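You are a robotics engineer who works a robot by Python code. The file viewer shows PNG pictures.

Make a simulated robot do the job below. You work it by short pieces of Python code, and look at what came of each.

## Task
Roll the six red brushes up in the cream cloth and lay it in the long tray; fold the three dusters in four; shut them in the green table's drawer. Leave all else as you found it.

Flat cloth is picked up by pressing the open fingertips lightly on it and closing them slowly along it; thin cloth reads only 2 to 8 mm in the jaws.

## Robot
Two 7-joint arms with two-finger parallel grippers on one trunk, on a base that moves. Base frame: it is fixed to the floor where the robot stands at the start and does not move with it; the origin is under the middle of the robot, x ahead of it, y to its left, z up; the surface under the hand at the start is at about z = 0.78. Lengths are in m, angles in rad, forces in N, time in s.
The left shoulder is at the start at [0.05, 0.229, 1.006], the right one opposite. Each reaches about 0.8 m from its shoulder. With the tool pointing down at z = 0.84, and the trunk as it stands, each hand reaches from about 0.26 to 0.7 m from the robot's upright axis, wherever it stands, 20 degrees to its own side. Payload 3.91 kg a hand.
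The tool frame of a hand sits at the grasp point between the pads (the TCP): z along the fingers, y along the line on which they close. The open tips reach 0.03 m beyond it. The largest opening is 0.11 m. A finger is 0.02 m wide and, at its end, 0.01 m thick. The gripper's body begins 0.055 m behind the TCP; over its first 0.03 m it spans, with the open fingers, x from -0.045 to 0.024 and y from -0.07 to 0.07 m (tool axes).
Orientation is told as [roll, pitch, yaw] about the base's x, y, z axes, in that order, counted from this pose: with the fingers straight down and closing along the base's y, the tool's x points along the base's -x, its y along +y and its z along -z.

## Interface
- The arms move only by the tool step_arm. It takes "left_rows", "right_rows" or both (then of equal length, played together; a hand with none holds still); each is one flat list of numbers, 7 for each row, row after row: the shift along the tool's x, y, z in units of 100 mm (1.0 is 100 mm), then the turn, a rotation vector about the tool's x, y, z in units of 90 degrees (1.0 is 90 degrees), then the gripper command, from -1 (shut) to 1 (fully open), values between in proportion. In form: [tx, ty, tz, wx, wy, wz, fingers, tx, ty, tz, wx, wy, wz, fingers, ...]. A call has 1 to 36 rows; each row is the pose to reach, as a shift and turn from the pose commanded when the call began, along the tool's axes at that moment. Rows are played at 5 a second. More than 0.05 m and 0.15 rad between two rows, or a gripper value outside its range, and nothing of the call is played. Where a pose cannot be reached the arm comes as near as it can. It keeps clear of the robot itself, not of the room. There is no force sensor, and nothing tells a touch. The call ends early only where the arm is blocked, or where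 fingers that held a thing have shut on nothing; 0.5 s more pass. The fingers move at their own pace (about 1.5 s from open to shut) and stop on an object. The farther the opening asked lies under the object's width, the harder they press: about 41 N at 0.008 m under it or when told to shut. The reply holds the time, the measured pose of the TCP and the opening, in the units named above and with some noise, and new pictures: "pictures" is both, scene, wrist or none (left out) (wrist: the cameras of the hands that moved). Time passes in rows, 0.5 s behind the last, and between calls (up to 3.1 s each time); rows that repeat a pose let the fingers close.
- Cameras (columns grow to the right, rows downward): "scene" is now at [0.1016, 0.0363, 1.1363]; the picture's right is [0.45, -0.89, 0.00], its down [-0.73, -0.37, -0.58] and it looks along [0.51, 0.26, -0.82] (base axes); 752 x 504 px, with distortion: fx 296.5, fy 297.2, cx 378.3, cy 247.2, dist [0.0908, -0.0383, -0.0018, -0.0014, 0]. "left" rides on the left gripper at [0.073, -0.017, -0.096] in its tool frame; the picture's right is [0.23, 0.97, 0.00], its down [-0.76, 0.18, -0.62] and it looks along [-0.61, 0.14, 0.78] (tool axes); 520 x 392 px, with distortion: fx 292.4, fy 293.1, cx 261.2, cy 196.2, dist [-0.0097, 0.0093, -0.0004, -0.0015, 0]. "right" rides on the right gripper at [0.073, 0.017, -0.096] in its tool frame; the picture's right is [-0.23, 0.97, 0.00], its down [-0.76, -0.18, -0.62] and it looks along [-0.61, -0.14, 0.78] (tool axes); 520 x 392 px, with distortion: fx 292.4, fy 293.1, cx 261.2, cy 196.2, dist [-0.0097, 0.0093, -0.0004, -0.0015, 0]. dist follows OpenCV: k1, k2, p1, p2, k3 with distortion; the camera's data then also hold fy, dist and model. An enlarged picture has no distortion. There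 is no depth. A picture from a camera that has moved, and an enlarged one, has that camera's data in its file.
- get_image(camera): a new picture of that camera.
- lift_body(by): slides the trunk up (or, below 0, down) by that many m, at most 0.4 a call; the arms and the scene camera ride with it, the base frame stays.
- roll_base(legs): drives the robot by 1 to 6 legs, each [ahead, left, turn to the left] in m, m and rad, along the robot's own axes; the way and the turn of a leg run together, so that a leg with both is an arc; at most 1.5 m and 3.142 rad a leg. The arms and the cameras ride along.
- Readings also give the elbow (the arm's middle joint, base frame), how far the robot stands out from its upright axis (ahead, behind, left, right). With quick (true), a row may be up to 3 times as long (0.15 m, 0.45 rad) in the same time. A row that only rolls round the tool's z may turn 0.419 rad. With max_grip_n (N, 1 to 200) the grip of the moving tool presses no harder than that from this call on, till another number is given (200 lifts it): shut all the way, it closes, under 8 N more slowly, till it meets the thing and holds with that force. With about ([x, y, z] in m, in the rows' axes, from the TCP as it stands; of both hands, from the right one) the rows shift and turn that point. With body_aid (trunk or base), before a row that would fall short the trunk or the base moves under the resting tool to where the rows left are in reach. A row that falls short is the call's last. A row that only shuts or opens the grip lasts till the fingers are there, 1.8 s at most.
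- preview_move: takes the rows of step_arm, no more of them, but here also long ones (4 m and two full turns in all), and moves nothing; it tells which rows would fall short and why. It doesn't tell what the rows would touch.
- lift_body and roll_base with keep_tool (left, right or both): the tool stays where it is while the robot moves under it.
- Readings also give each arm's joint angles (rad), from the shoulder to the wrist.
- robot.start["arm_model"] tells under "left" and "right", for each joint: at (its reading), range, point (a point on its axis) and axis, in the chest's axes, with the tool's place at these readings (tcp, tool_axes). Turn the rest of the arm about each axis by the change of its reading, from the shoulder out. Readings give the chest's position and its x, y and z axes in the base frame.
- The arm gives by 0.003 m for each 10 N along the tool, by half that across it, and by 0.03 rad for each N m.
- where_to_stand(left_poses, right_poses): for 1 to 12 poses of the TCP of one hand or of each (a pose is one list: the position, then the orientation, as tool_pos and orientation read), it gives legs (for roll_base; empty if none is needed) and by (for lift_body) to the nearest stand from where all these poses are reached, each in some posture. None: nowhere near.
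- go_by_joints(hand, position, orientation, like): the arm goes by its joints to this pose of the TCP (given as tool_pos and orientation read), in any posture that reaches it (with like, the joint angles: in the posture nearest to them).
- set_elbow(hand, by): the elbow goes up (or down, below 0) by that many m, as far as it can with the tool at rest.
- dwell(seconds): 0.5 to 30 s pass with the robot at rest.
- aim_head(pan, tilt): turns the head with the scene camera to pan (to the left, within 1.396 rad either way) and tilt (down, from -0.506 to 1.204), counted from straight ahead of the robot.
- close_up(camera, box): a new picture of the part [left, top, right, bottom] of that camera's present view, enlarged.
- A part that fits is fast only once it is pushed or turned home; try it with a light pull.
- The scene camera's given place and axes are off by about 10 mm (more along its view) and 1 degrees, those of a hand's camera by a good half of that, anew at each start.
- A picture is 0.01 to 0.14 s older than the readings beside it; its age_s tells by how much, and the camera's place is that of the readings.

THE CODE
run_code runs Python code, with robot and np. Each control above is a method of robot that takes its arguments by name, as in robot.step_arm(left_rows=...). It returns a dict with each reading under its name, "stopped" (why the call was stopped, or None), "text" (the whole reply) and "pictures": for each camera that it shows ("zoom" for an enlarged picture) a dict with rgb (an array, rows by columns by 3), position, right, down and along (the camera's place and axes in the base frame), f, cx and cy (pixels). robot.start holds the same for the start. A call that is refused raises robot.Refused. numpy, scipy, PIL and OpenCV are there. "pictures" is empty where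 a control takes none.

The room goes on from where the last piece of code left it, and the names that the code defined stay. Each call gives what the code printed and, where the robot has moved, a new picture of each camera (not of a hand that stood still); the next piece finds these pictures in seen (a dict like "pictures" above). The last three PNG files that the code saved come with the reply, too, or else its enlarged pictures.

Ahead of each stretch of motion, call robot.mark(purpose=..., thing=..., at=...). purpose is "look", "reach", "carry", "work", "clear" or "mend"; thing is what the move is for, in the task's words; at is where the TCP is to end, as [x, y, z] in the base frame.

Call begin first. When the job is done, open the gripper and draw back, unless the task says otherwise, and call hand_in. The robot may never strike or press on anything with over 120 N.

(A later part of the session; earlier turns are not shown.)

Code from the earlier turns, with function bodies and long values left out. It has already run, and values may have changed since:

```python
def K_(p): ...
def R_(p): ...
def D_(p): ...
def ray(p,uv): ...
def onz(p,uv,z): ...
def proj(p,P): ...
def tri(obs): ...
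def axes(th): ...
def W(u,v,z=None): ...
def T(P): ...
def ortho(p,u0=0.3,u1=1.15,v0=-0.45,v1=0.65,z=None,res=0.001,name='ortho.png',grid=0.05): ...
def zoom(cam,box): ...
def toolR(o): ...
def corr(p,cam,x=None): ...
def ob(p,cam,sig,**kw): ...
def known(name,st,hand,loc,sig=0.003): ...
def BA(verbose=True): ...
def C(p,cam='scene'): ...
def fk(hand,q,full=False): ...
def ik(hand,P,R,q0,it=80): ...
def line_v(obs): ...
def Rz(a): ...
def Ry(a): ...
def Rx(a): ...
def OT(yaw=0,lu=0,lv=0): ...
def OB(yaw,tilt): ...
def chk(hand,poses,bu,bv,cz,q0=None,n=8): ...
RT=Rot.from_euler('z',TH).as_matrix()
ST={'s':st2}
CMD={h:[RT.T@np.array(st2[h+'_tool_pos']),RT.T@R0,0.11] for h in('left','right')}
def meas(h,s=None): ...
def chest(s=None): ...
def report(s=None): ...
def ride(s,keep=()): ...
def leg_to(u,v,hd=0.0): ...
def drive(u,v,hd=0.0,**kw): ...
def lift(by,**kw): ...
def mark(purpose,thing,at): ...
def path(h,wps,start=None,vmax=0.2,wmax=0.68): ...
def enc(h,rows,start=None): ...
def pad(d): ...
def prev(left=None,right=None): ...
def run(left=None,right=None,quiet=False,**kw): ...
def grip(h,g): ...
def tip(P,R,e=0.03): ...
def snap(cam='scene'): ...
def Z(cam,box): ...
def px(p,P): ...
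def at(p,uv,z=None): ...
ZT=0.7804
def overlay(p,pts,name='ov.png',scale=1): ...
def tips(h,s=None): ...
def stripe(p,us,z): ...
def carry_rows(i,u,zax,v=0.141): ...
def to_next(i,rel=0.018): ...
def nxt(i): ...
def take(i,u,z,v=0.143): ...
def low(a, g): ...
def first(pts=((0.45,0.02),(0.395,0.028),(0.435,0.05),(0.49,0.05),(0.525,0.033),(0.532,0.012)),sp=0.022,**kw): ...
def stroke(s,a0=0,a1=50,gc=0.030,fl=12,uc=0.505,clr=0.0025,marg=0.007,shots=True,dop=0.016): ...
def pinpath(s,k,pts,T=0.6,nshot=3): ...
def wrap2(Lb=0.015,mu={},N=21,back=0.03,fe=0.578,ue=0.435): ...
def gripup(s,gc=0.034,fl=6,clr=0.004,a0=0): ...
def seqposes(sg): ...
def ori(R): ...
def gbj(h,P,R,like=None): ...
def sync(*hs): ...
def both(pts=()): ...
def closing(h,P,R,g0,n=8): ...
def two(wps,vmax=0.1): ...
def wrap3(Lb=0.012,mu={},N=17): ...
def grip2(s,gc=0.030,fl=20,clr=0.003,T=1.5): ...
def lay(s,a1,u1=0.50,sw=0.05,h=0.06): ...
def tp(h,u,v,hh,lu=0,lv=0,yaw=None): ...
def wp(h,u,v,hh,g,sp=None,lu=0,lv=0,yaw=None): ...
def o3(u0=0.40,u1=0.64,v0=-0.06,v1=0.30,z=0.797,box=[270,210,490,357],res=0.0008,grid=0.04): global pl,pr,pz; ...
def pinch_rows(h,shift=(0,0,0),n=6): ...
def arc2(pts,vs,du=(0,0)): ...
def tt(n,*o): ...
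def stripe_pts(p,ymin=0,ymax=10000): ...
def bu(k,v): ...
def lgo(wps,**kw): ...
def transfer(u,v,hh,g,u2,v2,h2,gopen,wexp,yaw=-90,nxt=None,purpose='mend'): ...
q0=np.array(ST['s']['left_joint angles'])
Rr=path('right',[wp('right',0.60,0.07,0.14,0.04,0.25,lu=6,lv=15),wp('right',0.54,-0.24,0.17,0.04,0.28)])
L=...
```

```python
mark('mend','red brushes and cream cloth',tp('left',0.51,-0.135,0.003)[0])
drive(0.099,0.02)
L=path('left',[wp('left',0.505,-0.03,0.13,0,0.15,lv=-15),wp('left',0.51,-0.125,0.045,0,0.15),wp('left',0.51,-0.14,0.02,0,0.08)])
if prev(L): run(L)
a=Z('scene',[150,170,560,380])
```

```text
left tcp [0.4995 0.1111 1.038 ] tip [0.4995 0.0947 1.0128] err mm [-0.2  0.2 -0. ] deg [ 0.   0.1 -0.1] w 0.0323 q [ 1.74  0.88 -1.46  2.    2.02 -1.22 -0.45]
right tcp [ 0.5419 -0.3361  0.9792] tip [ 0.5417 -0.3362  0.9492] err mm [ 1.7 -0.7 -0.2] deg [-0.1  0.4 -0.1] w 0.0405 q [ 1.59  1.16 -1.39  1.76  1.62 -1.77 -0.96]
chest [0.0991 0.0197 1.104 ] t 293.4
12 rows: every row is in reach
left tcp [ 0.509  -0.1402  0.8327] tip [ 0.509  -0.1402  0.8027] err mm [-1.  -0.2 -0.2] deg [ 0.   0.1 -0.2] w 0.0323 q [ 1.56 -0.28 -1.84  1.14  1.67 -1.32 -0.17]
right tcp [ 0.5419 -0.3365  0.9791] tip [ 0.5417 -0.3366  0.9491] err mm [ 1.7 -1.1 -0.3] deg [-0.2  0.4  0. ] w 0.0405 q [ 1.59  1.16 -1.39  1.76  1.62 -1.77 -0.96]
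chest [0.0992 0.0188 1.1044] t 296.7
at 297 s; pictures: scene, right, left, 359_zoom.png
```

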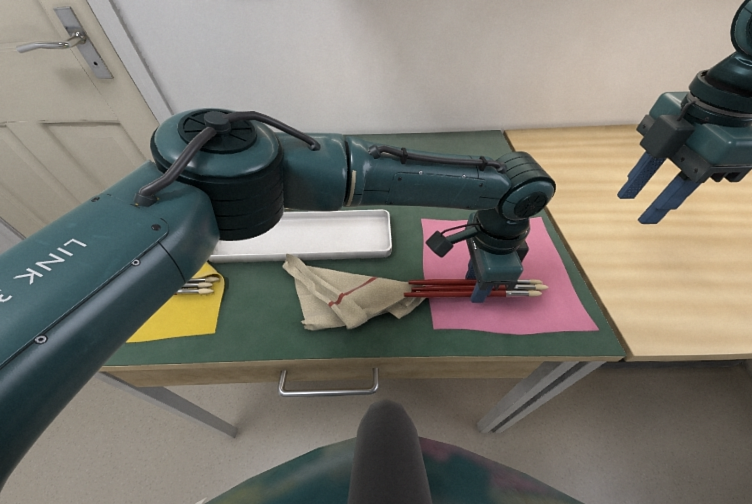

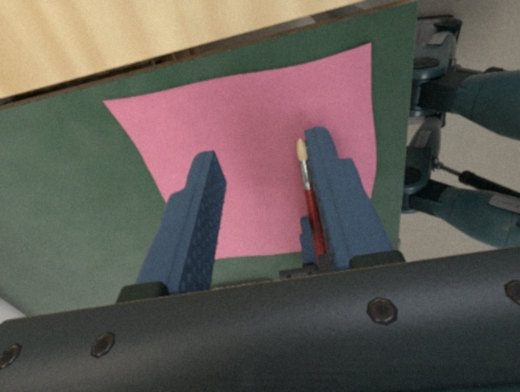

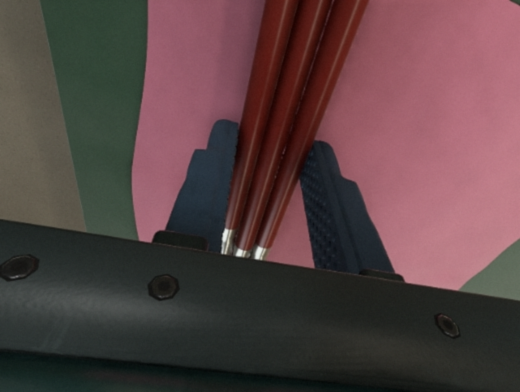

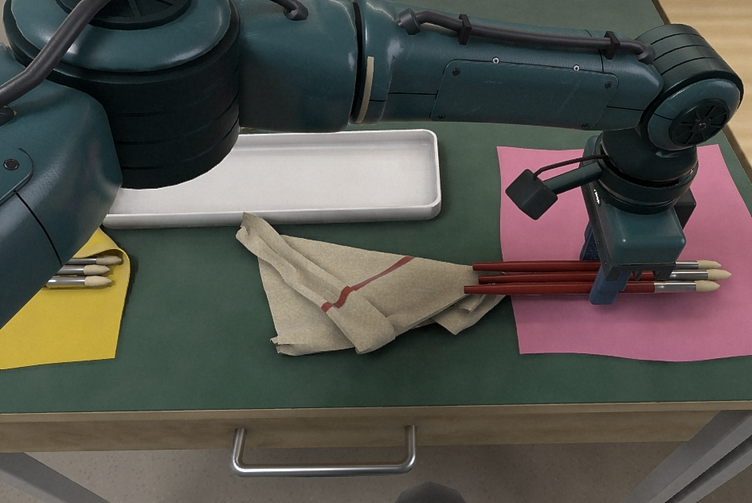

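```python
lgo([wp('left',0.51,-0.14,0.004,0,0.05)])
run(grip('left',0.048),quiet=True,max_grip_n=30)
mark('clear','red brushes',tp('left',0.50,0.0,0.12)[0])
lgo([wp('left',0.51,-0.14,0.035,0.048,0.08),wp('left',0.50,0.0,0.12,0.04,0.2)])
a=Z('scene',[260,220,560,380])
```

```text
left tcp [ 0.5093 -0.1405  0.8169] tip [ 0.5092 -0.1405  0.7869] err mm [-0.7 -0.5  0. ] deg [ 0.   0.1 -0.2] w 0.0323 q [ 1.54 -0.29 -1.88  1.12  1.68 -1.29 -0.18]
right tcp [ 0.5422 -0.3368  0.979 ] tip [ 0.542  -0.3368  0.949 ] err mm [ 2.  -1.4 -0.4] deg [-0.1  0.4 -0.1] w 0.0405 q [ 1.59  1.16 -1.39  1.76  1.62 -1.77 -0.96]
chest [0.0993 0.0188 1.1041] t 300.1
left tcp [ 0.4991 -0.0004  0.9328] tip [ 0.4991 -0.0005  0.9028] err mm [-0.9 -0.4 -0.1] deg [-0.3  0.1 -0.1] w 0.0398 q [ 1.79  0.21 -1.76  1.72  1.77 -1.4  -0.11]
right tcp [ 0.5423 -0.3369  0.9791] tip [ 0.542  -0.337   0.9491] err mm [ 2.1 -1.5 -0.3] deg [-0.1  0.4 -0.1] w 0.0405 q [ 1.59  1.16 -1.39  1.76  1.62 -1.77 -0.96]
chest [0.0993 0.0187 1.1044] t 302.9
at 303 s; pictures: scene, left, 364_zoom.png
```

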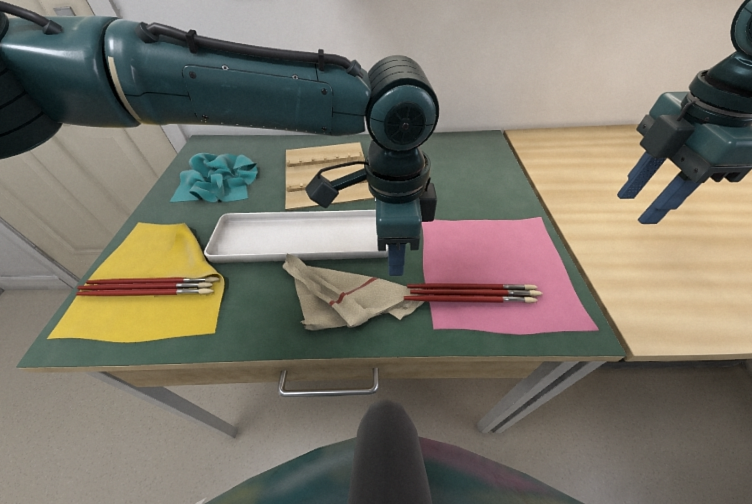

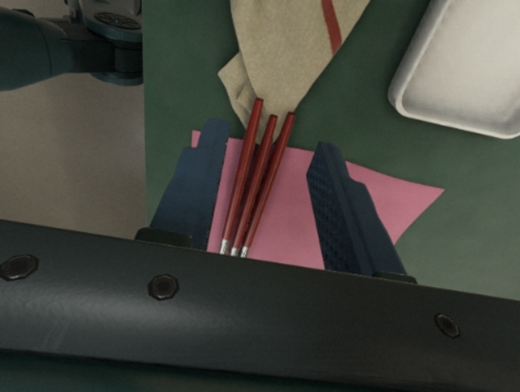

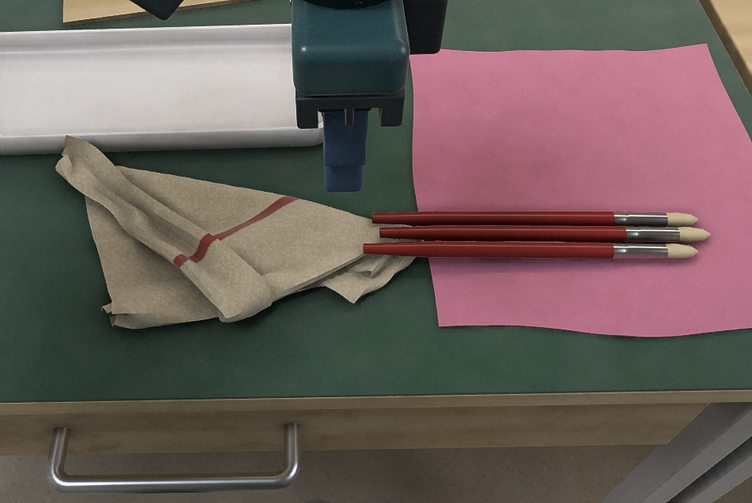

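```python
a=Z('scene',[270,240,440,350]); a2=Z('scene',[365,275,445,330]); c=Z('left',[190,0,390,170])
```

```text
at 303 s; pictures: 366_zoom.png, 367_zoom.png, 368_zoom.png
```

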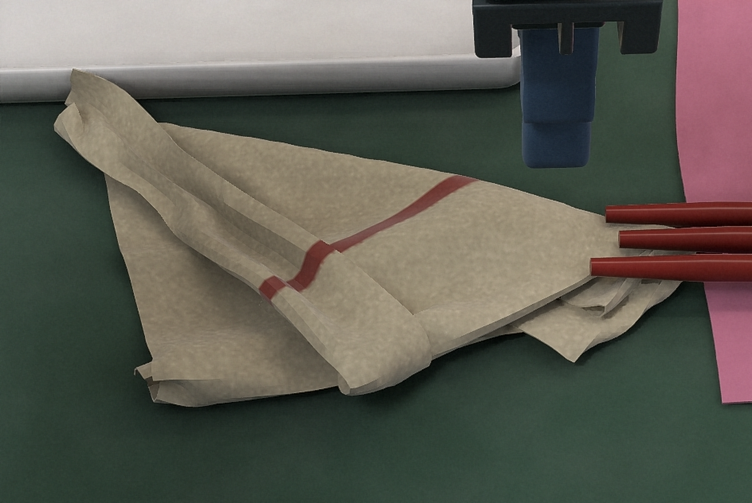

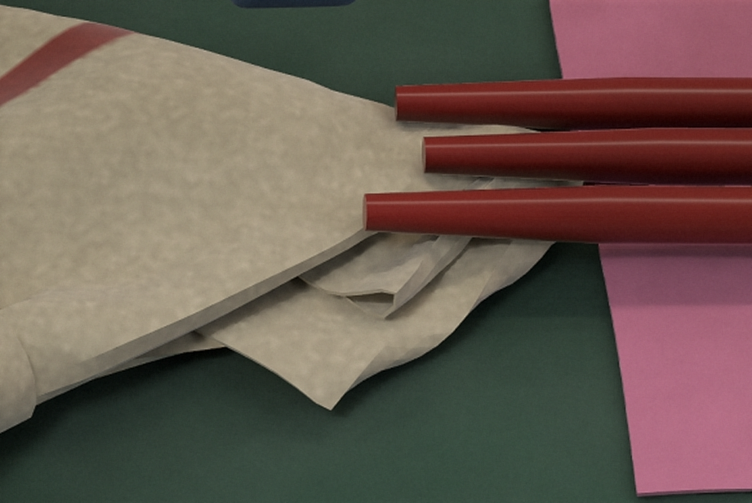

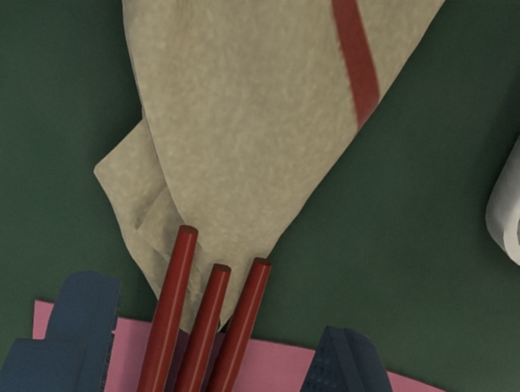

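```python
for n,uv,h in (('NL?',(575,362),0.002),('A',(690,270),0.004),('fold',(430,345),0.01),('FL?',(345,392),0.008),('stripe end',(268,290),0.008),('FR1',(55,125),0.015),('FR2',(78,70),0.025),('crumple',(150,398),0.004),('crumple2',(137,370),0.008),('stripe fold',(462,180),0.004),('stripe mid',(330,247),0.006)):
    print(n,at(a,uv,ZT+h))
a3=Z('scene',[275,245,335,290]); a4=Z('scene',[290,305,370,345])
ortho(a,0.42,0.63,-0.09,0.23,z=ZT+0.005,res=0.0004,grid=0.02)
```

```text
NL? [ 0.4676 -0.0123  0.7824]
A [ 0.5057 -0.0604  0.7844]
fold [0.4717 0.0427 0.7904]
FL? [0.4541 0.0742 0.7884]
stripe end [0.498  0.1068 0.7884]
FR1 [0.5766 0.2045 0.7954]
FR2 [0.5987 0.1963 0.8054]
crumple [0.4552 0.1477 0.7844]
crumple2 [0.4647 0.1532 0.7884]
stripe fold [0.5515 0.0304 0.7844]
stripe mid [0.5185 0.0839 0.7864]
at 303 s; pictures: ortho.png
```

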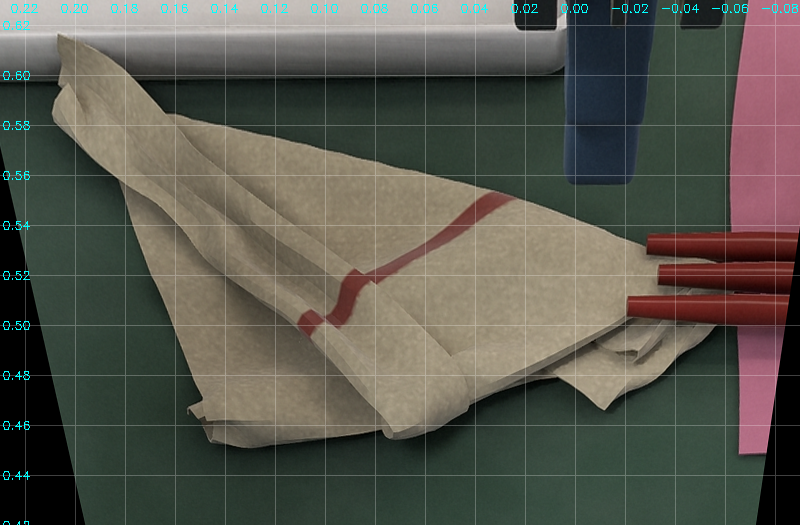

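```python
a3=Z('scene',[275,245,335,290]); a4=Z('scene',[290,305,370,345])
```

```text
at 303 s; pictures: 371_zoom.png, 372_zoom.png
```

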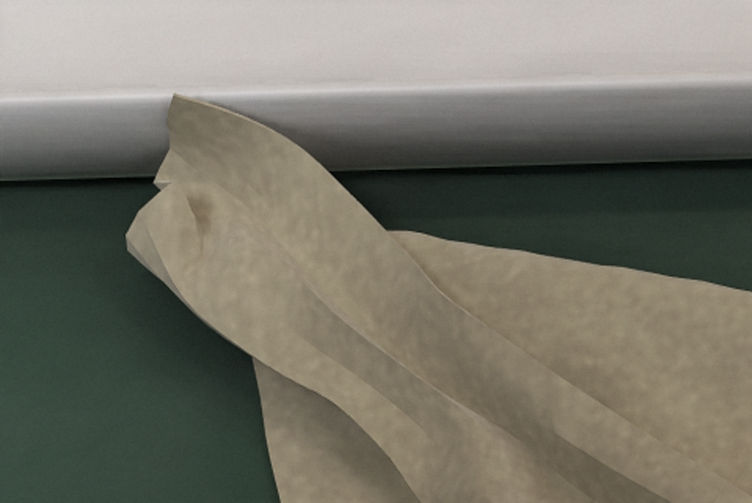

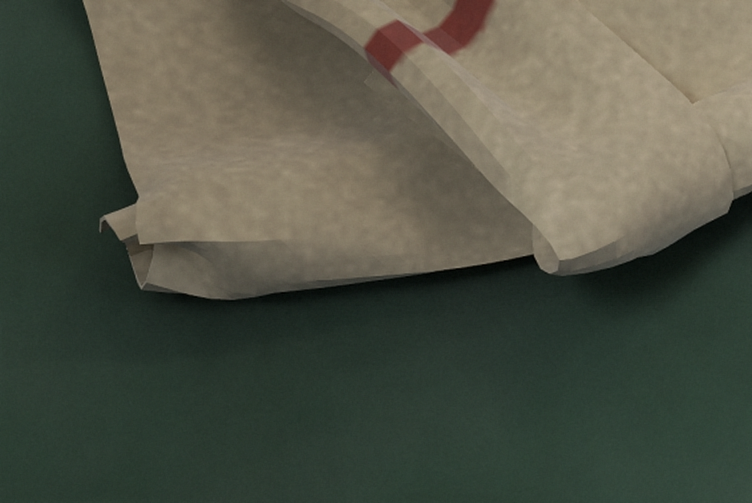

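```python
mark('reach','cream cloth',tp('left',0.471,-0.012,0.0,yaw=0)[0])
L=path('left',[wp('left',0.475,-0.010,0.07,0.036,0.15,yaw=-20),wp('left',0.470,-0.012,0.03,0.036,0.08,yaw=0)])
if prev(L): run(L)
c=Z('left',[150,60,370,226]); a=Z('scene',[365,275,445,330])
```

```text
12 rows: every row is in reach
left tcp [ 0.4688 -0.0124  0.8429] tip [ 0.4686 -0.0124  0.8129] err mm [-1.2 -0.4  0. ] deg [-0.1  0.3  0.2] w 0.0367 q [ 1.74  0.12 -1.97  1.76  1.68 -1.17  1.59]
right tcp [ 0.5424 -0.3364  0.9795] tip [ 0.5422 -0.3365  0.9495] err mm [ 2.2 -1.   0.1] deg [-0.1  0.3  0. ] w 0.0405 q [ 1.59  1.16 -1.39  1.76  1.62 -1.78 -0.96]
chest [0.0992 0.0191 1.1025] t 305.8
at 306 s; pictures: scene, left, 375_zoom.png, 376_zoom.png
```

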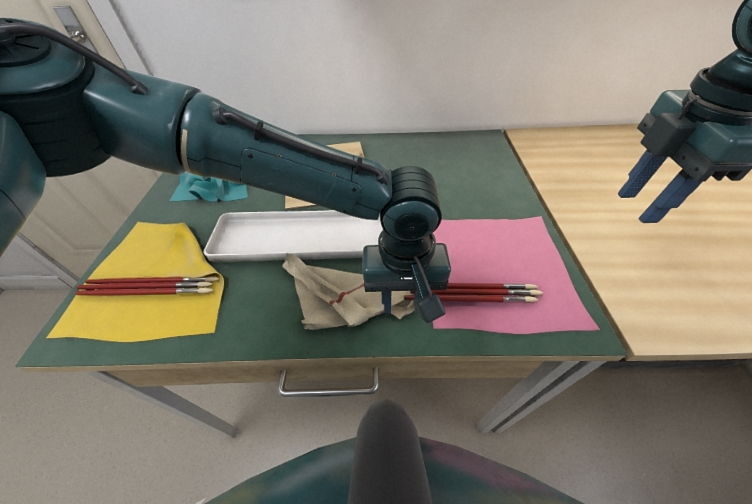

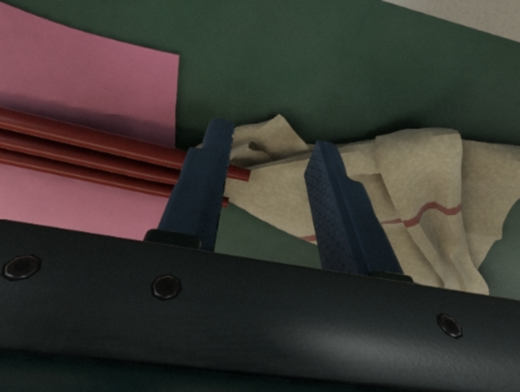

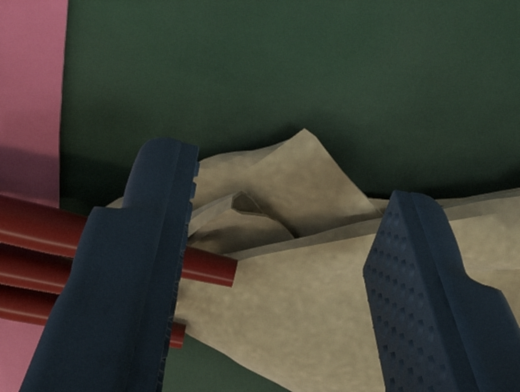

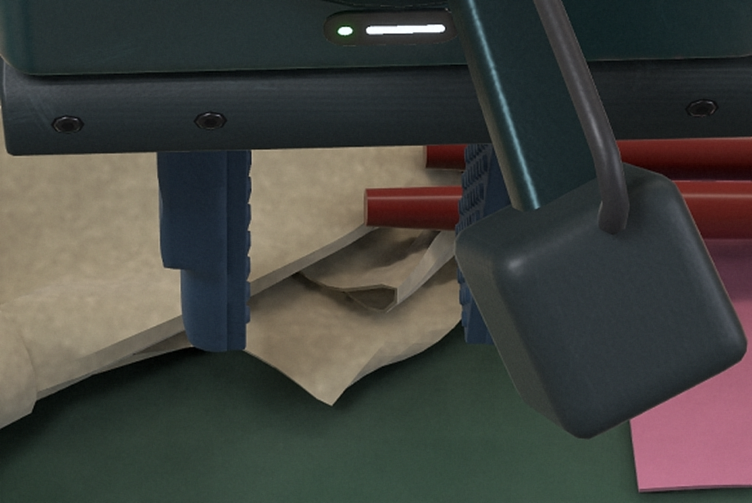

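```python
P1=tt('corner',(c,(304,128)),(a,(332,406)))
P2=tt('zig',(c,(243,191)),(a,(388,313)))
P3=tt('tail',(c,(236,272)),(a,(366,207)))
def foot(h,u,v,w,yaw,hh=0.0,lu=0,lv=0):
    R=OT(yaw,lu,lv); P=np.array([u,v,ZT+hh]); return [P+R@np.array([x,sg*(w/2+d),0]) for x in(-0.01,0.01) for sg in(-1,1) for d in(0,0.01)]
overlay(c,foot('left',0.470,-0.012,0.036,0,0.003)+tips('left'),'ov.png',2)
overlay(a,foot('left',0.470,-0.012,0.036,0,0.0)+tips('left'),'ov2.png',1)
```

```text
corner [ 0.4578 -0.0098] h 0.0229 res 1.3
zig [ 0.466  -0.0198] h 0.0400 res 0.8
tail [ 0.4848 -0.0172] h 0.0413 res 0.6
at 306 s; pictures: ov.png, ov2.png
```

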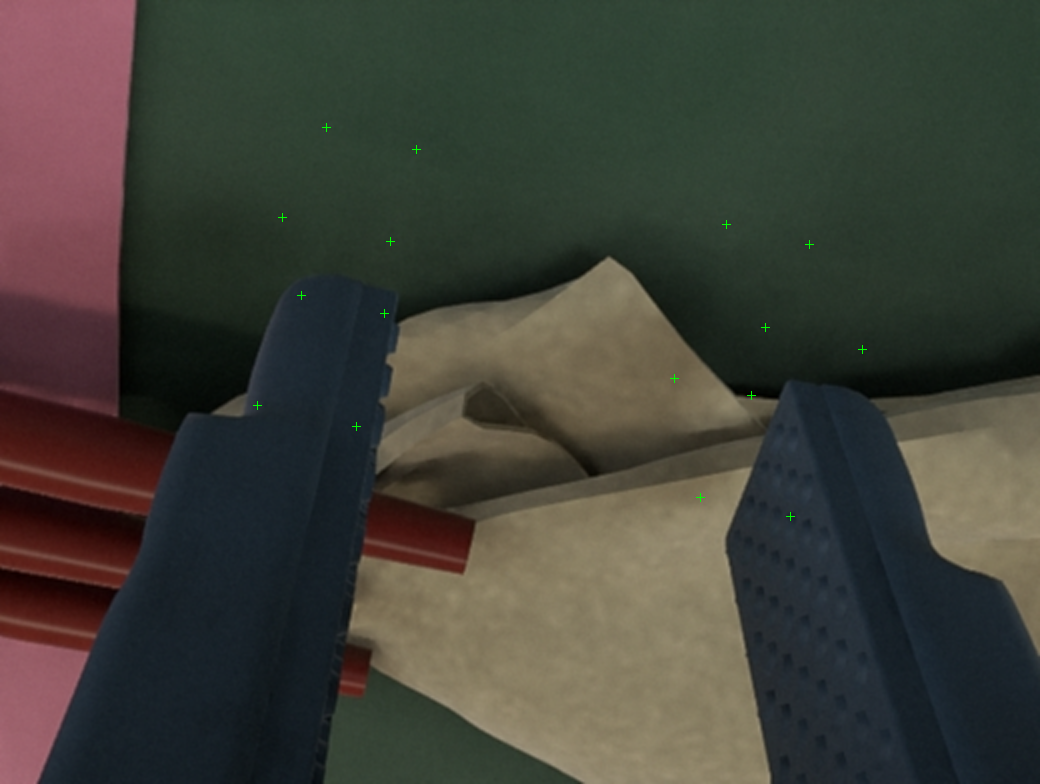

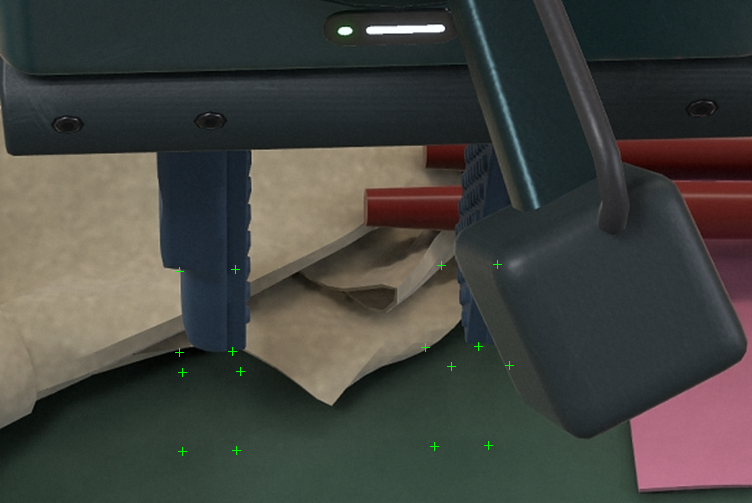

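```python
l=seen['left']; 
print('pink L',at(c,(67,0),ZT+0.004), at(snap('left'),(178,54),ZT+0.004))
print('pink S',at(a,(637,495),ZT+0.002))
for h in (0.003,0.006,0.01):
    print(h,at(c,(304,128),ZT+h+0.0025),at(a,(332,406),ZT+h))
print(at(c,(236,272),ZT+0.015+0.0025),at(a,(366,207),ZT+0.015))
print('zig',at(c,(243,191),ZT+0.01+0.0025),at(a,(388,313),ZT+0.01))
print('tips L', at(c,(199,146),0.8129), at(c,(395,191),0.8129), at(c,(363,270),0.8129))
print('tips S', at(a,(245,349),0.8129-0.0025), at(a,(190,349),0.8129-0.0025))
```

```text
pink L [ 0.4516 -0.061   0.7844] [ 0.449  -0.0613  0.7844]
pink S [ 0.4487 -0.0654  0.7824]
0.003 [ 0.4659 -0.0064  0.7859] [ 0.4668 -0.0117  0.7834]
0.006 [ 0.4647 -0.0069  0.7889] [ 0.4652 -0.0115  0.7864]
0.01 [ 0.4632 -0.0075  0.7929] [ 0.4632 -0.0113  0.7904]
[ 0.5002 -0.0144  0.7979] [ 0.5014 -0.0198  0.7954]
zig [ 0.4811 -0.0171  0.7929] [ 0.4818 -0.0227  0.7904]
tips L [ 0.4635 -0.0291  0.8129] [0.4636 0.0104 0.8129] [0.4831 0.0104 0.8129]
tips S [0.4641 0.0047 0.8104] [0.4643 0.0143 0.8104]
at 306 s; pictures: none, as the robot has not moved
```

```python
lgo([wp('left',0.466,-0.012,0.012,0.036,0.05,yaw=0),wp('left',0.466,-0.012,-0.002,0.036,0.03,yaw=0)],quiet=True,max_grip_n=30)
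print(meas('left')[0]-CMD['left'][0])
run(pinch_rows('left',n=4),quiet=True); print('w',ST['s']['left_grip_width'])
mark('mend','cream cloth',tp('left',0.46,0.01,0.04,yaw=0)[0])
lgo([wp('left',0.463,-0.005,0.02,0,0.06,yaw=0),wp('left',0.46,0.015,0.045,0,0.08,yaw=0)])
c=Z('left',[130,40,400,240])
```

```text
[-0.0008 -0.0007  0.001 ]
w 0.002
left tcp [0.4583 0.0152 0.8578] tip [0.4583 0.0151 0.8278] err mm [-1.7  0.2 -0.1] deg [-0.2  0.  -0.2] w 0.002 q [ 1.79  0.21 -1.97  1.89  1.67 -1.17  1.61]
right tcp [ 0.5422 -0.3366  0.9792] tip [ 0.542  -0.3367  0.9492] err mm [ 2.  -1.2 -0.2] deg [-0.1  0.4 -0.1] w 0.0405 q [ 1.59  1.16 -1.39  1.76  1.62 -1.77 -0.96]
chest [0.0991 0.019  1.1038] t 311.2
at 311 s; pictures: scene, left, 382_zoom.png
```

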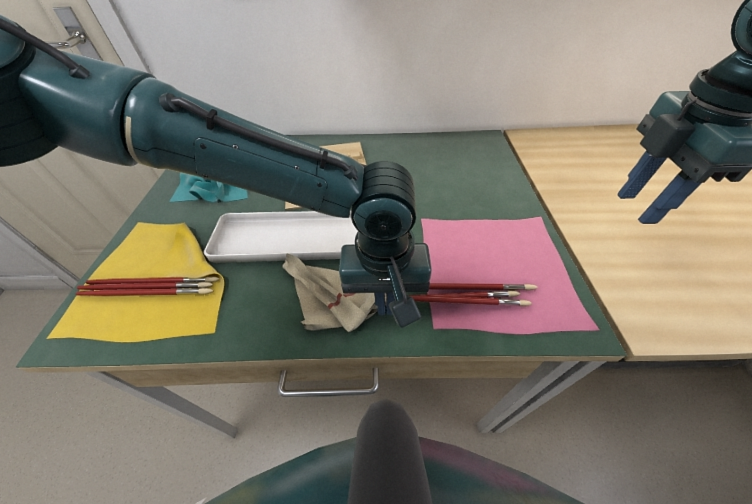

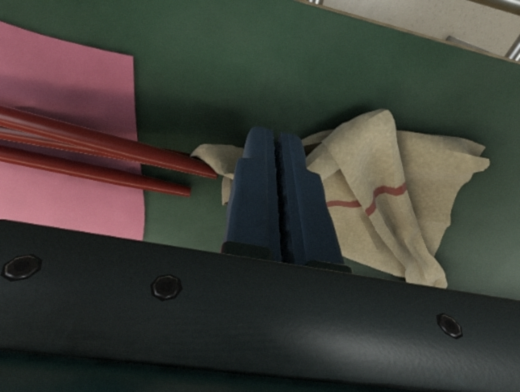

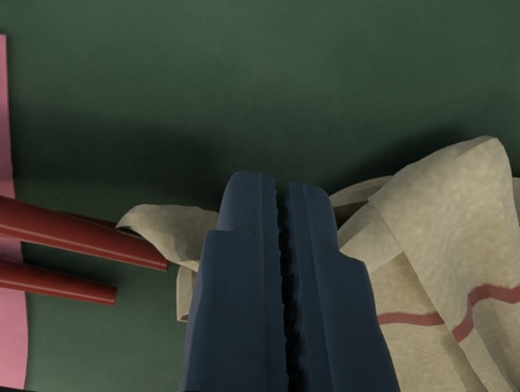

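```python
c=Z('left',[120,110,260,215]); a=Z('scene',[390,265,550,330]); b=snap('right'); b=Z('right',[240,110,400,290])
```

```text
at 311 s; pictures: 384_zoom.png, 385_zoom.png, 387_zoom.png
```

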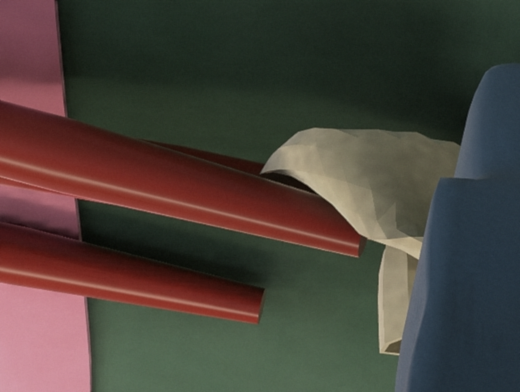

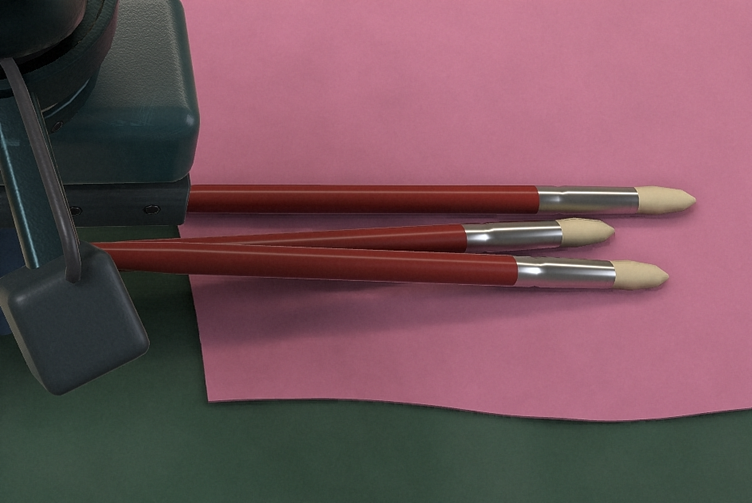

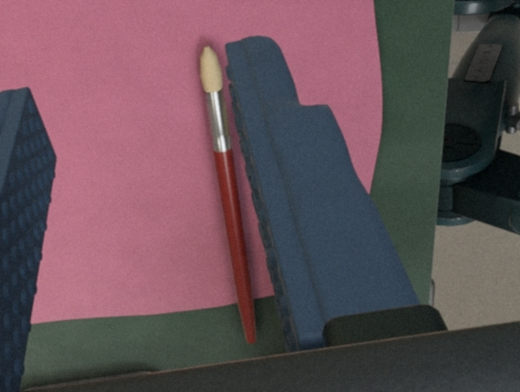

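```python
mark('mend','red brushes',tp('right',0.498,-0.11,0.01,lv=25)[0])
Rr=path('right',[wp('right',0.505,-0.18,0.10,0.03,0.2,lv=18),wp('right',0.498,-0.135,0.06,0.03,0.1,lv=25)])
if prev(None,Rr): run(None,Rr)
b=snap('right'); c=snap('left'); a=Z('scene',[390,265,550,330])
```

```text
8 rows: every row is in reach
left tcp [0.4586 0.0146 0.8576] tip [0.4586 0.0146 0.8276] err mm [-1.4 -0.4 -0.3] deg [-0.1  0.  -0.2] w 0.002 q [ 1.78  0.21 -1.97  1.88  1.67 -1.17  1.61]
right tcp [ 0.4996 -0.1489  0.8667] tip [ 0.4994 -0.1362  0.8395] err mm [ 1.6 -1.2  0.1] deg [-0.1  0.5  0.1] w 0.0313 q [ 1.26  1.03 -1.42  2.02  1.64 -1.19 -0.65]
chest [0.0991 0.0189 1.1043] t 313.5
at 314 s; pictures: scene, right, 392_zoom.png
```

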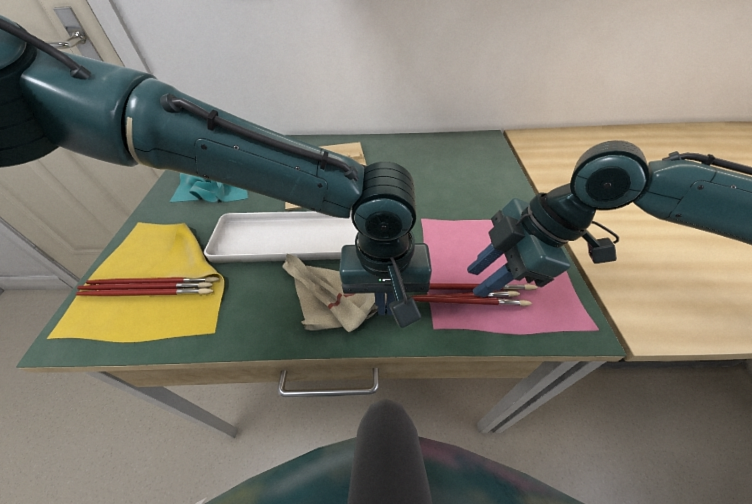

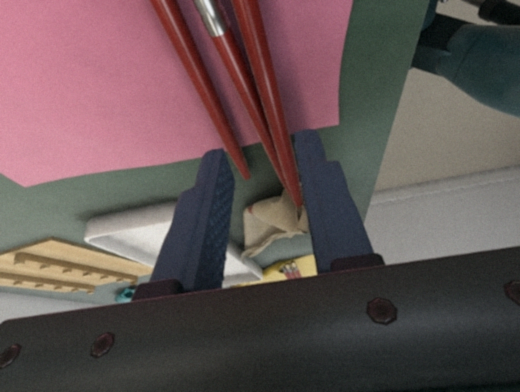

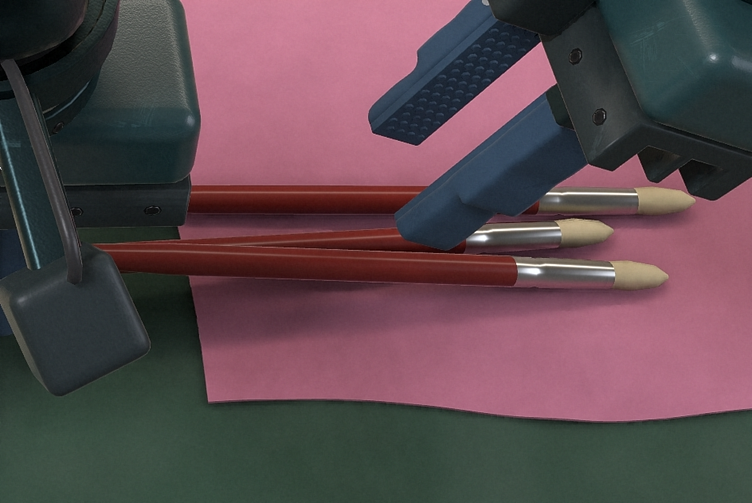

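```python
b=Z('right',[140,0,400,280]); b2=Z('right',[230,150,340,250])
```

```text
at 314 s; pictures: 394_zoom.png, 395_zoom.png
```

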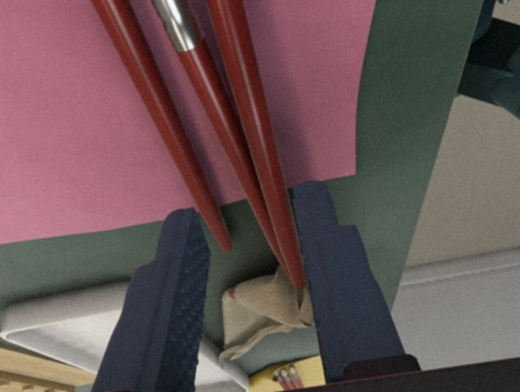

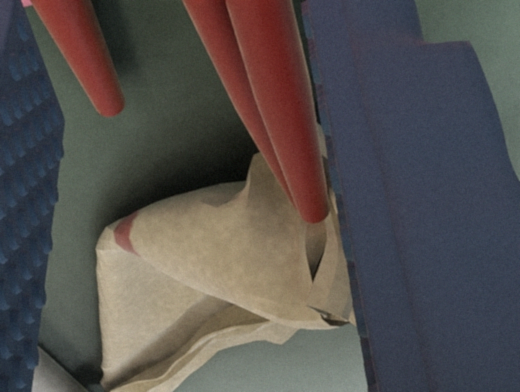

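```python
def axis2(p1,a1,b1,p2,a2,b2):
    pl=[]
    for p,x,y in ((p1,a1,b1),(p2,a2,b2)):
        A=at(p,x,ZT); B=at(p,y,ZT); C=at(p,x,ZT+0.03)
        n=np.cross(B-A,C-A); n/=np.linalg.norm(n); pl.append((n,n@A))
    def pt(v):
        M=np.array([pl[0][0],pl[1][0],[0,1,0]]); P=np.linalg.solve(M,[pl[0][1],pl[1][1],v]); return P
    return pt
for n,(x1,y1,x2,y2) in dict(near=((150,257),(515,271),(226,0),(290,255)),mid=((330,240),(465,238),(185,50),(245,180)),far=((190,198),(540,199),(112,0),(220,235))).items():
    f=axis2(a,x1,y1,b,x2,y2); print(n,[ (f(v)-[0,0,ZT]).round(4) for v in (-0.06,-0.09,-0.12,-0.18)])
print('R tips',at(b,(296,187),0.8395-0.004),at(b,(193,210),0.8395-0.004))
```

```text
near [array([ 0.4876, -0.06  ,  0.0341]), array([ 0.4878, -0.09  ,  0.0306]), array([ 0.4879, -0.12  ,  0.027 ]), array([ 0.4883, -0.18  ,  0.0198])]
mid [array([ 0.492 , -0.06  ,  0.0376]), array([ 0.4956, -0.09  ,  0.0315]), array([ 0.4991, -0.12  ,  0.0255]), array([ 0.5063, -0.18  ,  0.0133])]
far [array([ 0.5237, -0.06  ,  0.0172]), array([ 0.5225, -0.09  ,  0.0177]), array([ 0.5214, -0.12  ,  0.0182]), array([ 0.5191, -0.18  ,  0.0193])]
R tips [ 0.4786 -0.1423  0.8355] [ 0.5146 -0.1419  0.8355]
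at 314 s; pictures: none, as the robot has not moved
```

```python
Rr=path('right',[wp('right',0.494,-0.095,0.04,0.028,0.08,lv=25),wp('right',0.494,-0.085,0.010,0.028,0.04,lv=25)])
if prev(None,Rr): run(None,Rr,quiet=True)
print(meas('right')[0]-CMD['right'][0])
run(None,grip('right',0.0),max_grip_n=25)
b=Z('right',[140,0,400,280]); a=Z('scene',[390,250,550,330])
```

```text
7 rows: every row is in reach
[ 0.0013 -0.0018 -0.0008]
left tcp [0.4586 0.0147 0.8575] tip [0.4586 0.0147 0.8275] err mm [-1.4 -0.3 -0.4] deg [-0.1  0.  -0.2] w 0.002 q [ 1.79  0.21 -1.97  1.88  1.67 -1.17  1.61]
right tcp [ 0.4953 -0.0995  0.8158] tip [ 0.495  -0.0869  0.7886] err mm [ 1.3 -1.8 -0.8] deg [-0.2  0.5  0.1] w 0.0102 q [ 1.2   0.88 -1.51  1.98  1.48 -1.08 -0.53]
chest [0.0991 0.0189 1.1038] t 316.7
at 317 s; pictures: scene, right, 399_zoom.png, 400_zoom.png
```

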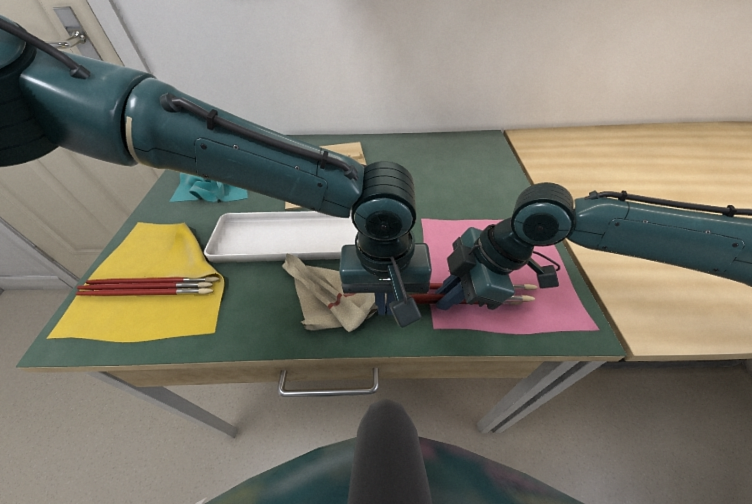

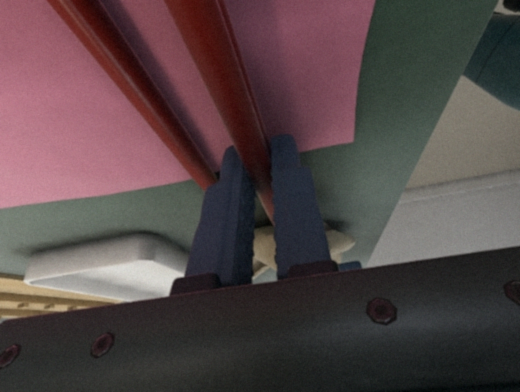

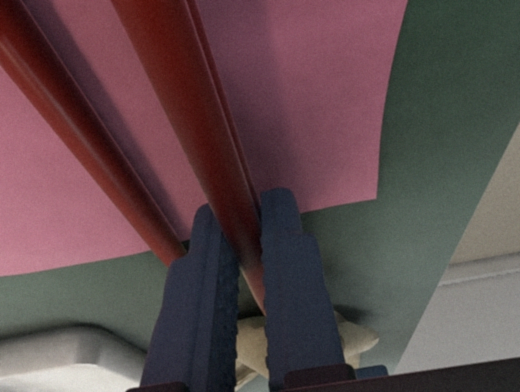

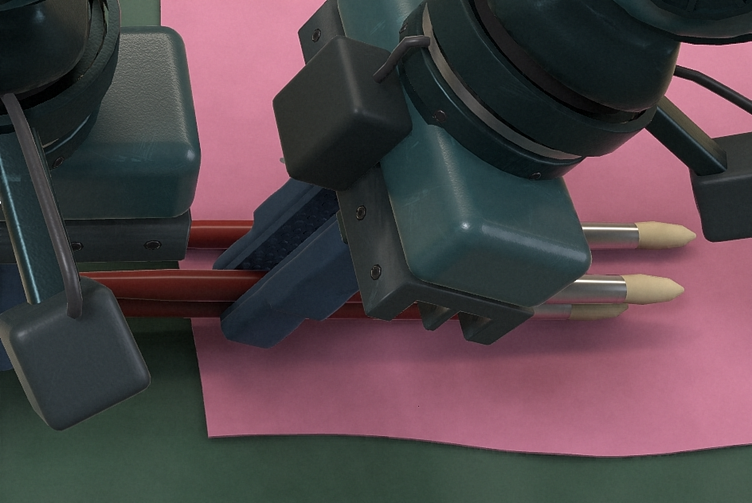

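```python
mark('mend','cream cloth',tp('left',0.475,0.06,0.042,yaw=0)[0])
lgo([wp('left',0.475,0.06,0.042,0,0.035,yaw=0)])
c=Z('left',[60,60,340,270]); a=Z('scene',[300,240,550,340])
```

```text
left tcp [0.4742 0.0599 0.855 ] tip [0.4742 0.0597 0.825 ] err mm [-0.8 -0.1  0.1] deg [-0.3  0.  -0.2] w 0.002 q [ 1.79  0.35 -2.    1.93  1.65 -1.17  1.52]
right tcp [ 0.4953 -0.0991  0.8161] tip [ 0.495  -0.0865  0.7889] err mm [ 1.3 -1.4 -0.5] deg [-0.2  0.5  0.1] w 0.0102 q [ 1.2   0.88 -1.51  1.98  1.48 -1.08 -0.53]
chest [0.0991 0.019  1.1038] t 318.5
at 319 s; pictures: scene, left, 403_zoom.png, 404_zoom.png
```

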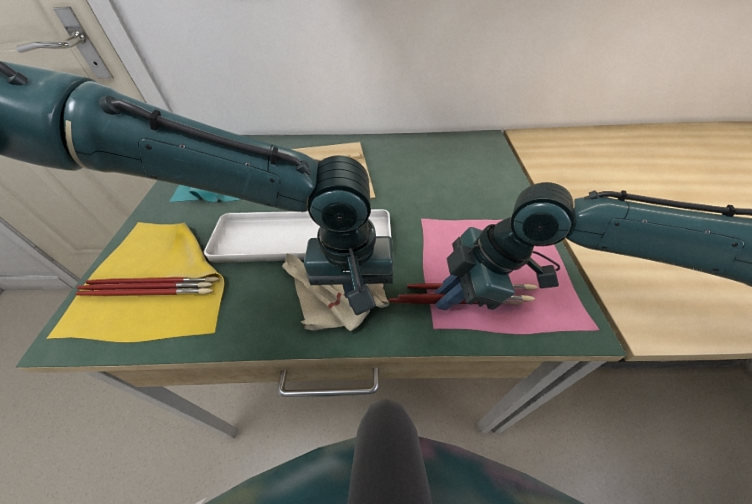

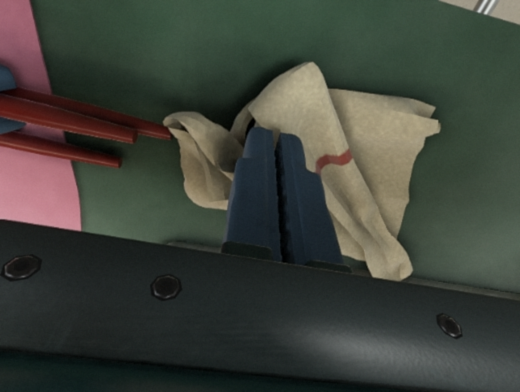

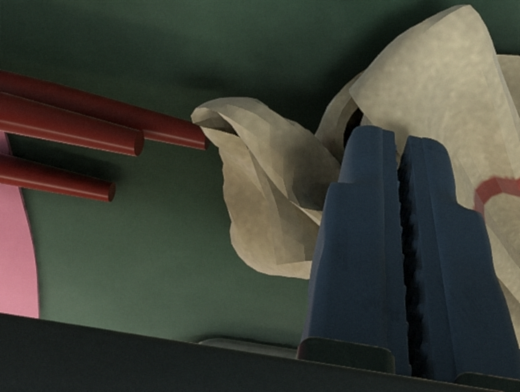

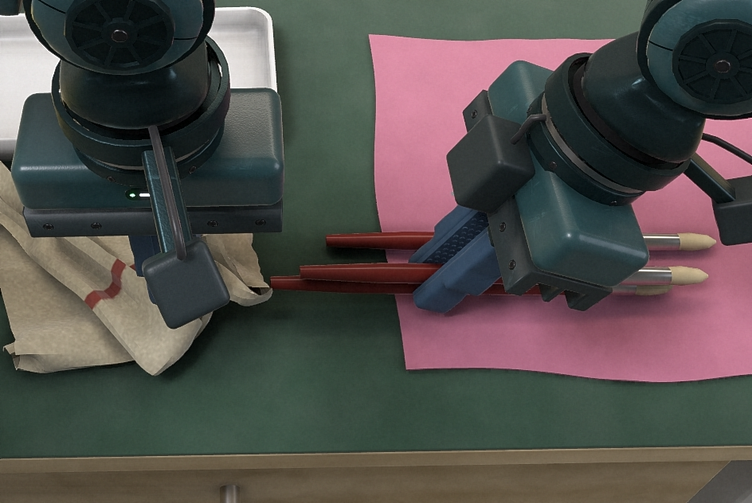

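```python
L=path('left',[wp('left',0.48,0.09,0.09,0,0.12,yaw=0),wp('left',0.49,0.15,0.20,0,0.15,yaw=-20)])
Rr=path('right',[wp('right',0.494,-0.085,0.010,0,('t',0.6),lv=25),wp('right',0.500,-0.103,0.012,0,('t',0.8),lv=20,lu=12),wp('right',0.500,-0.103,0.009,0,('t',0.4),lv=20,lu=12)])
if prev(L,Rr):
    run(L,Rr,quiet=True)
    Rr=path('right',[wp('right',0.493,-0.103,0.009,0.027,('t',0.8),lv=20,lu=12),wp('right',0.493,-0.103,0.009,0.027,('t',0.4),lv=20,lu=12),wp('right',0.487,-0.115,0.05,0.027,0.08,lv=20,lu=12)])
    run(None,Rr)
a=Z('scene',[390,250,570,340])
```

```text
9 rows: every row is in reach
left tcp [0.4897 0.1499 1.0131] tip [0.4895 0.1498 0.9831] err mm [-0.3 -0.1  0.2] deg [-0.2  0.3 -0.1] w 0.002 q [ 2.07  0.68 -1.83  1.98  1.96 -1.48  0.88]
right tcp [ 0.4823 -0.1257  0.856 ] tip [ 0.4885 -0.1157  0.8284] err mm [ 1.5 -0.6 -1. ] deg [-0.2  0.1 -0.1] w 0.0262 q [ 1.25  1.02 -1.48  2.23  1.24 -1.14 -0.29]
chest [0.0991 0.0189 1.1034] t 324.4
at 324 s; pictures: scene, right, left, 409_zoom.png
```

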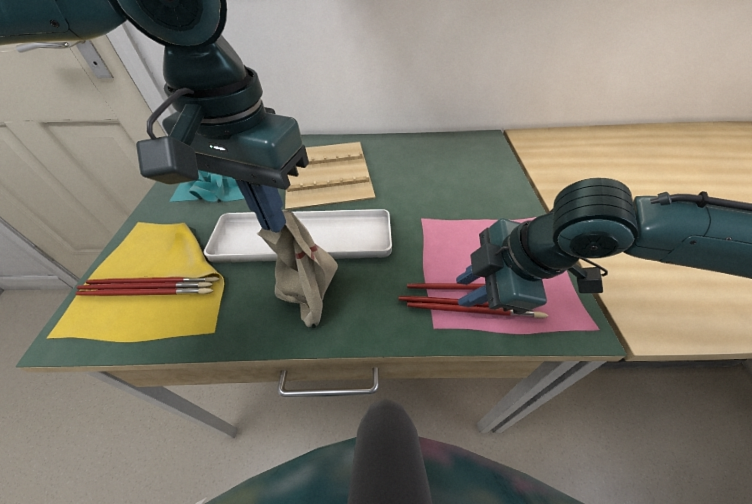

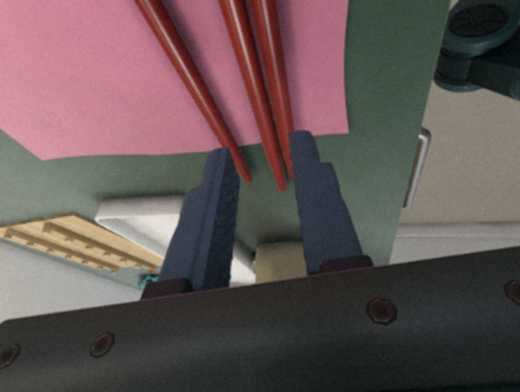

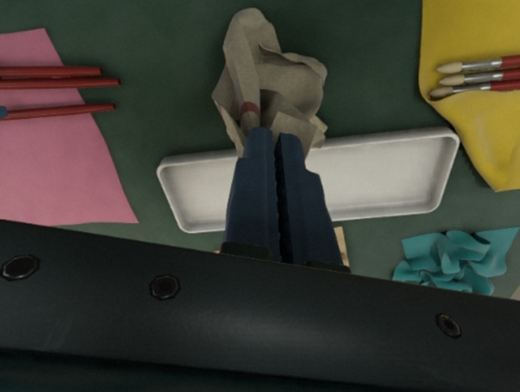

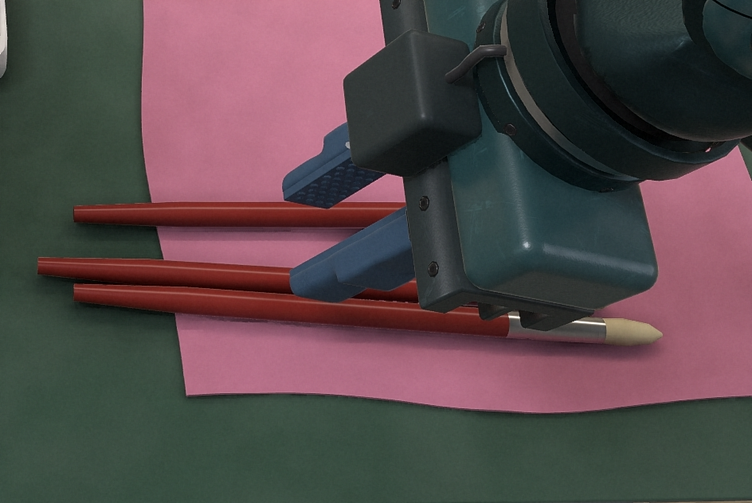

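```python
L=path('left',[wp('left',0.51,0.17,0.335,0,0.15,yaw=-30,lu=25)])
Rr=path('right',[wp('right',0.49,-0.09,0.10,0.03,0.12,lv=30,lu=10),wp('right',0.50,0.0,0.14,0.04,0.12,lv=50,lu=5)])
if prev(L,Rr):
    mark('mend','cream cloth',L[-1][0]); run(L,Rr)
a=Z('scene',[150,80,400,340])
```

```text
6 rows: every row is in reach
left tcp [0.4975 0.1695 1.1457] tip [0.5101 0.1697 1.1185] err mm [ 0.2 -0.5  0.6] deg [0.2 0.2 0.2] w 0.002 q [ 2.33  0.77 -1.67  2.04  1.84 -1.58  0.74]
right tcp [ 0.4987 -0.0237  0.9371] tip [ 0.5012 -0.0008  0.9179] err mm [ 1.3 -0.8 -1.5] deg [ 0.   0.4 -0. ] w 0.0405 q [ 1.22  0.88 -1.32  2.09  1.67 -0.83 -0.46]
chest [0.099  0.019  1.1046] t 326.2
at 327 s; pictures: scene, right, left, 413_zoom.png
```

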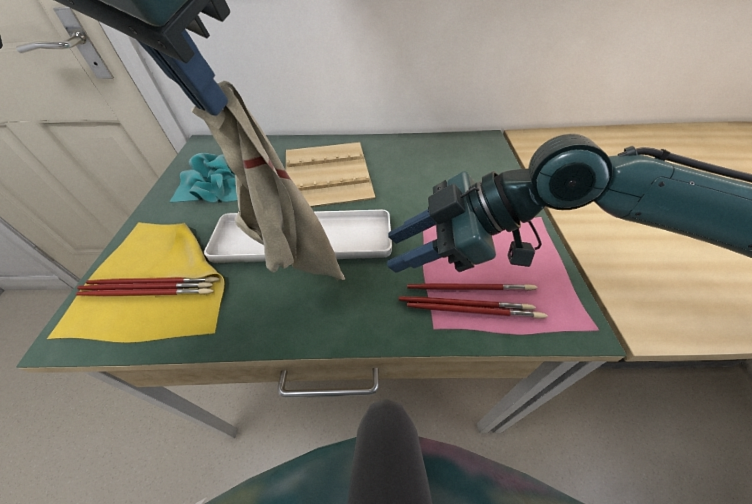

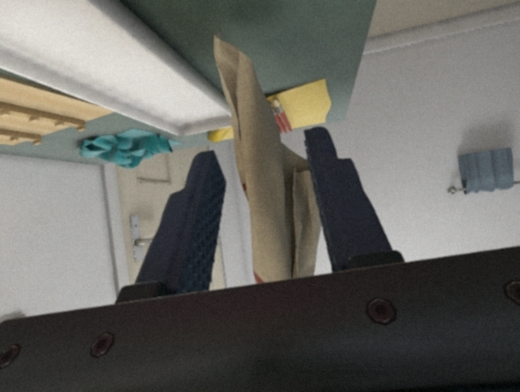

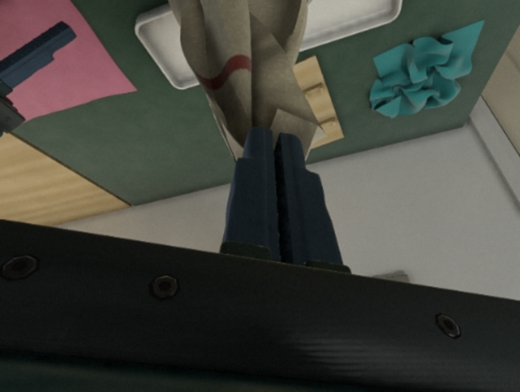

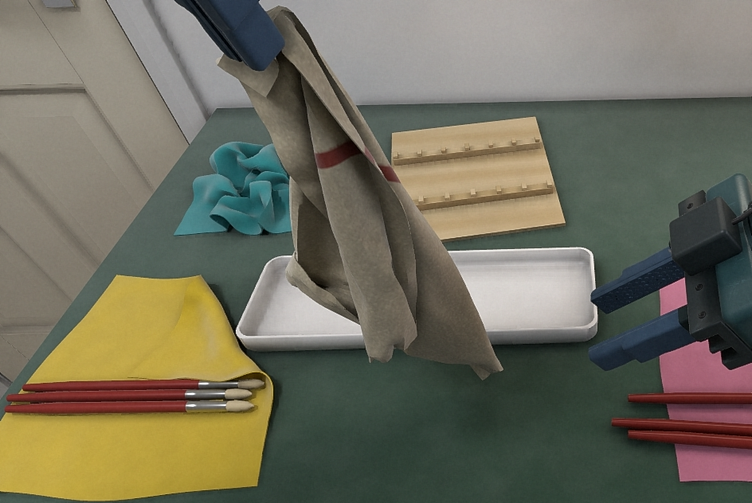

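```python
a1=Z('scene',[225,190,360,290]); b=Z('right',[170,20,350,290]); a2=Z('scene',[180,70,330,200])
P=tt('bottom',(a,(502,371)),(seen['right'],(215,35)))
```

```text
bottom [0.5479 0.0873] h 0.0208 res 5.6
at 329 s; pictures: 415_zoom.png, 416_zoom.png, 417_zoom.png
```

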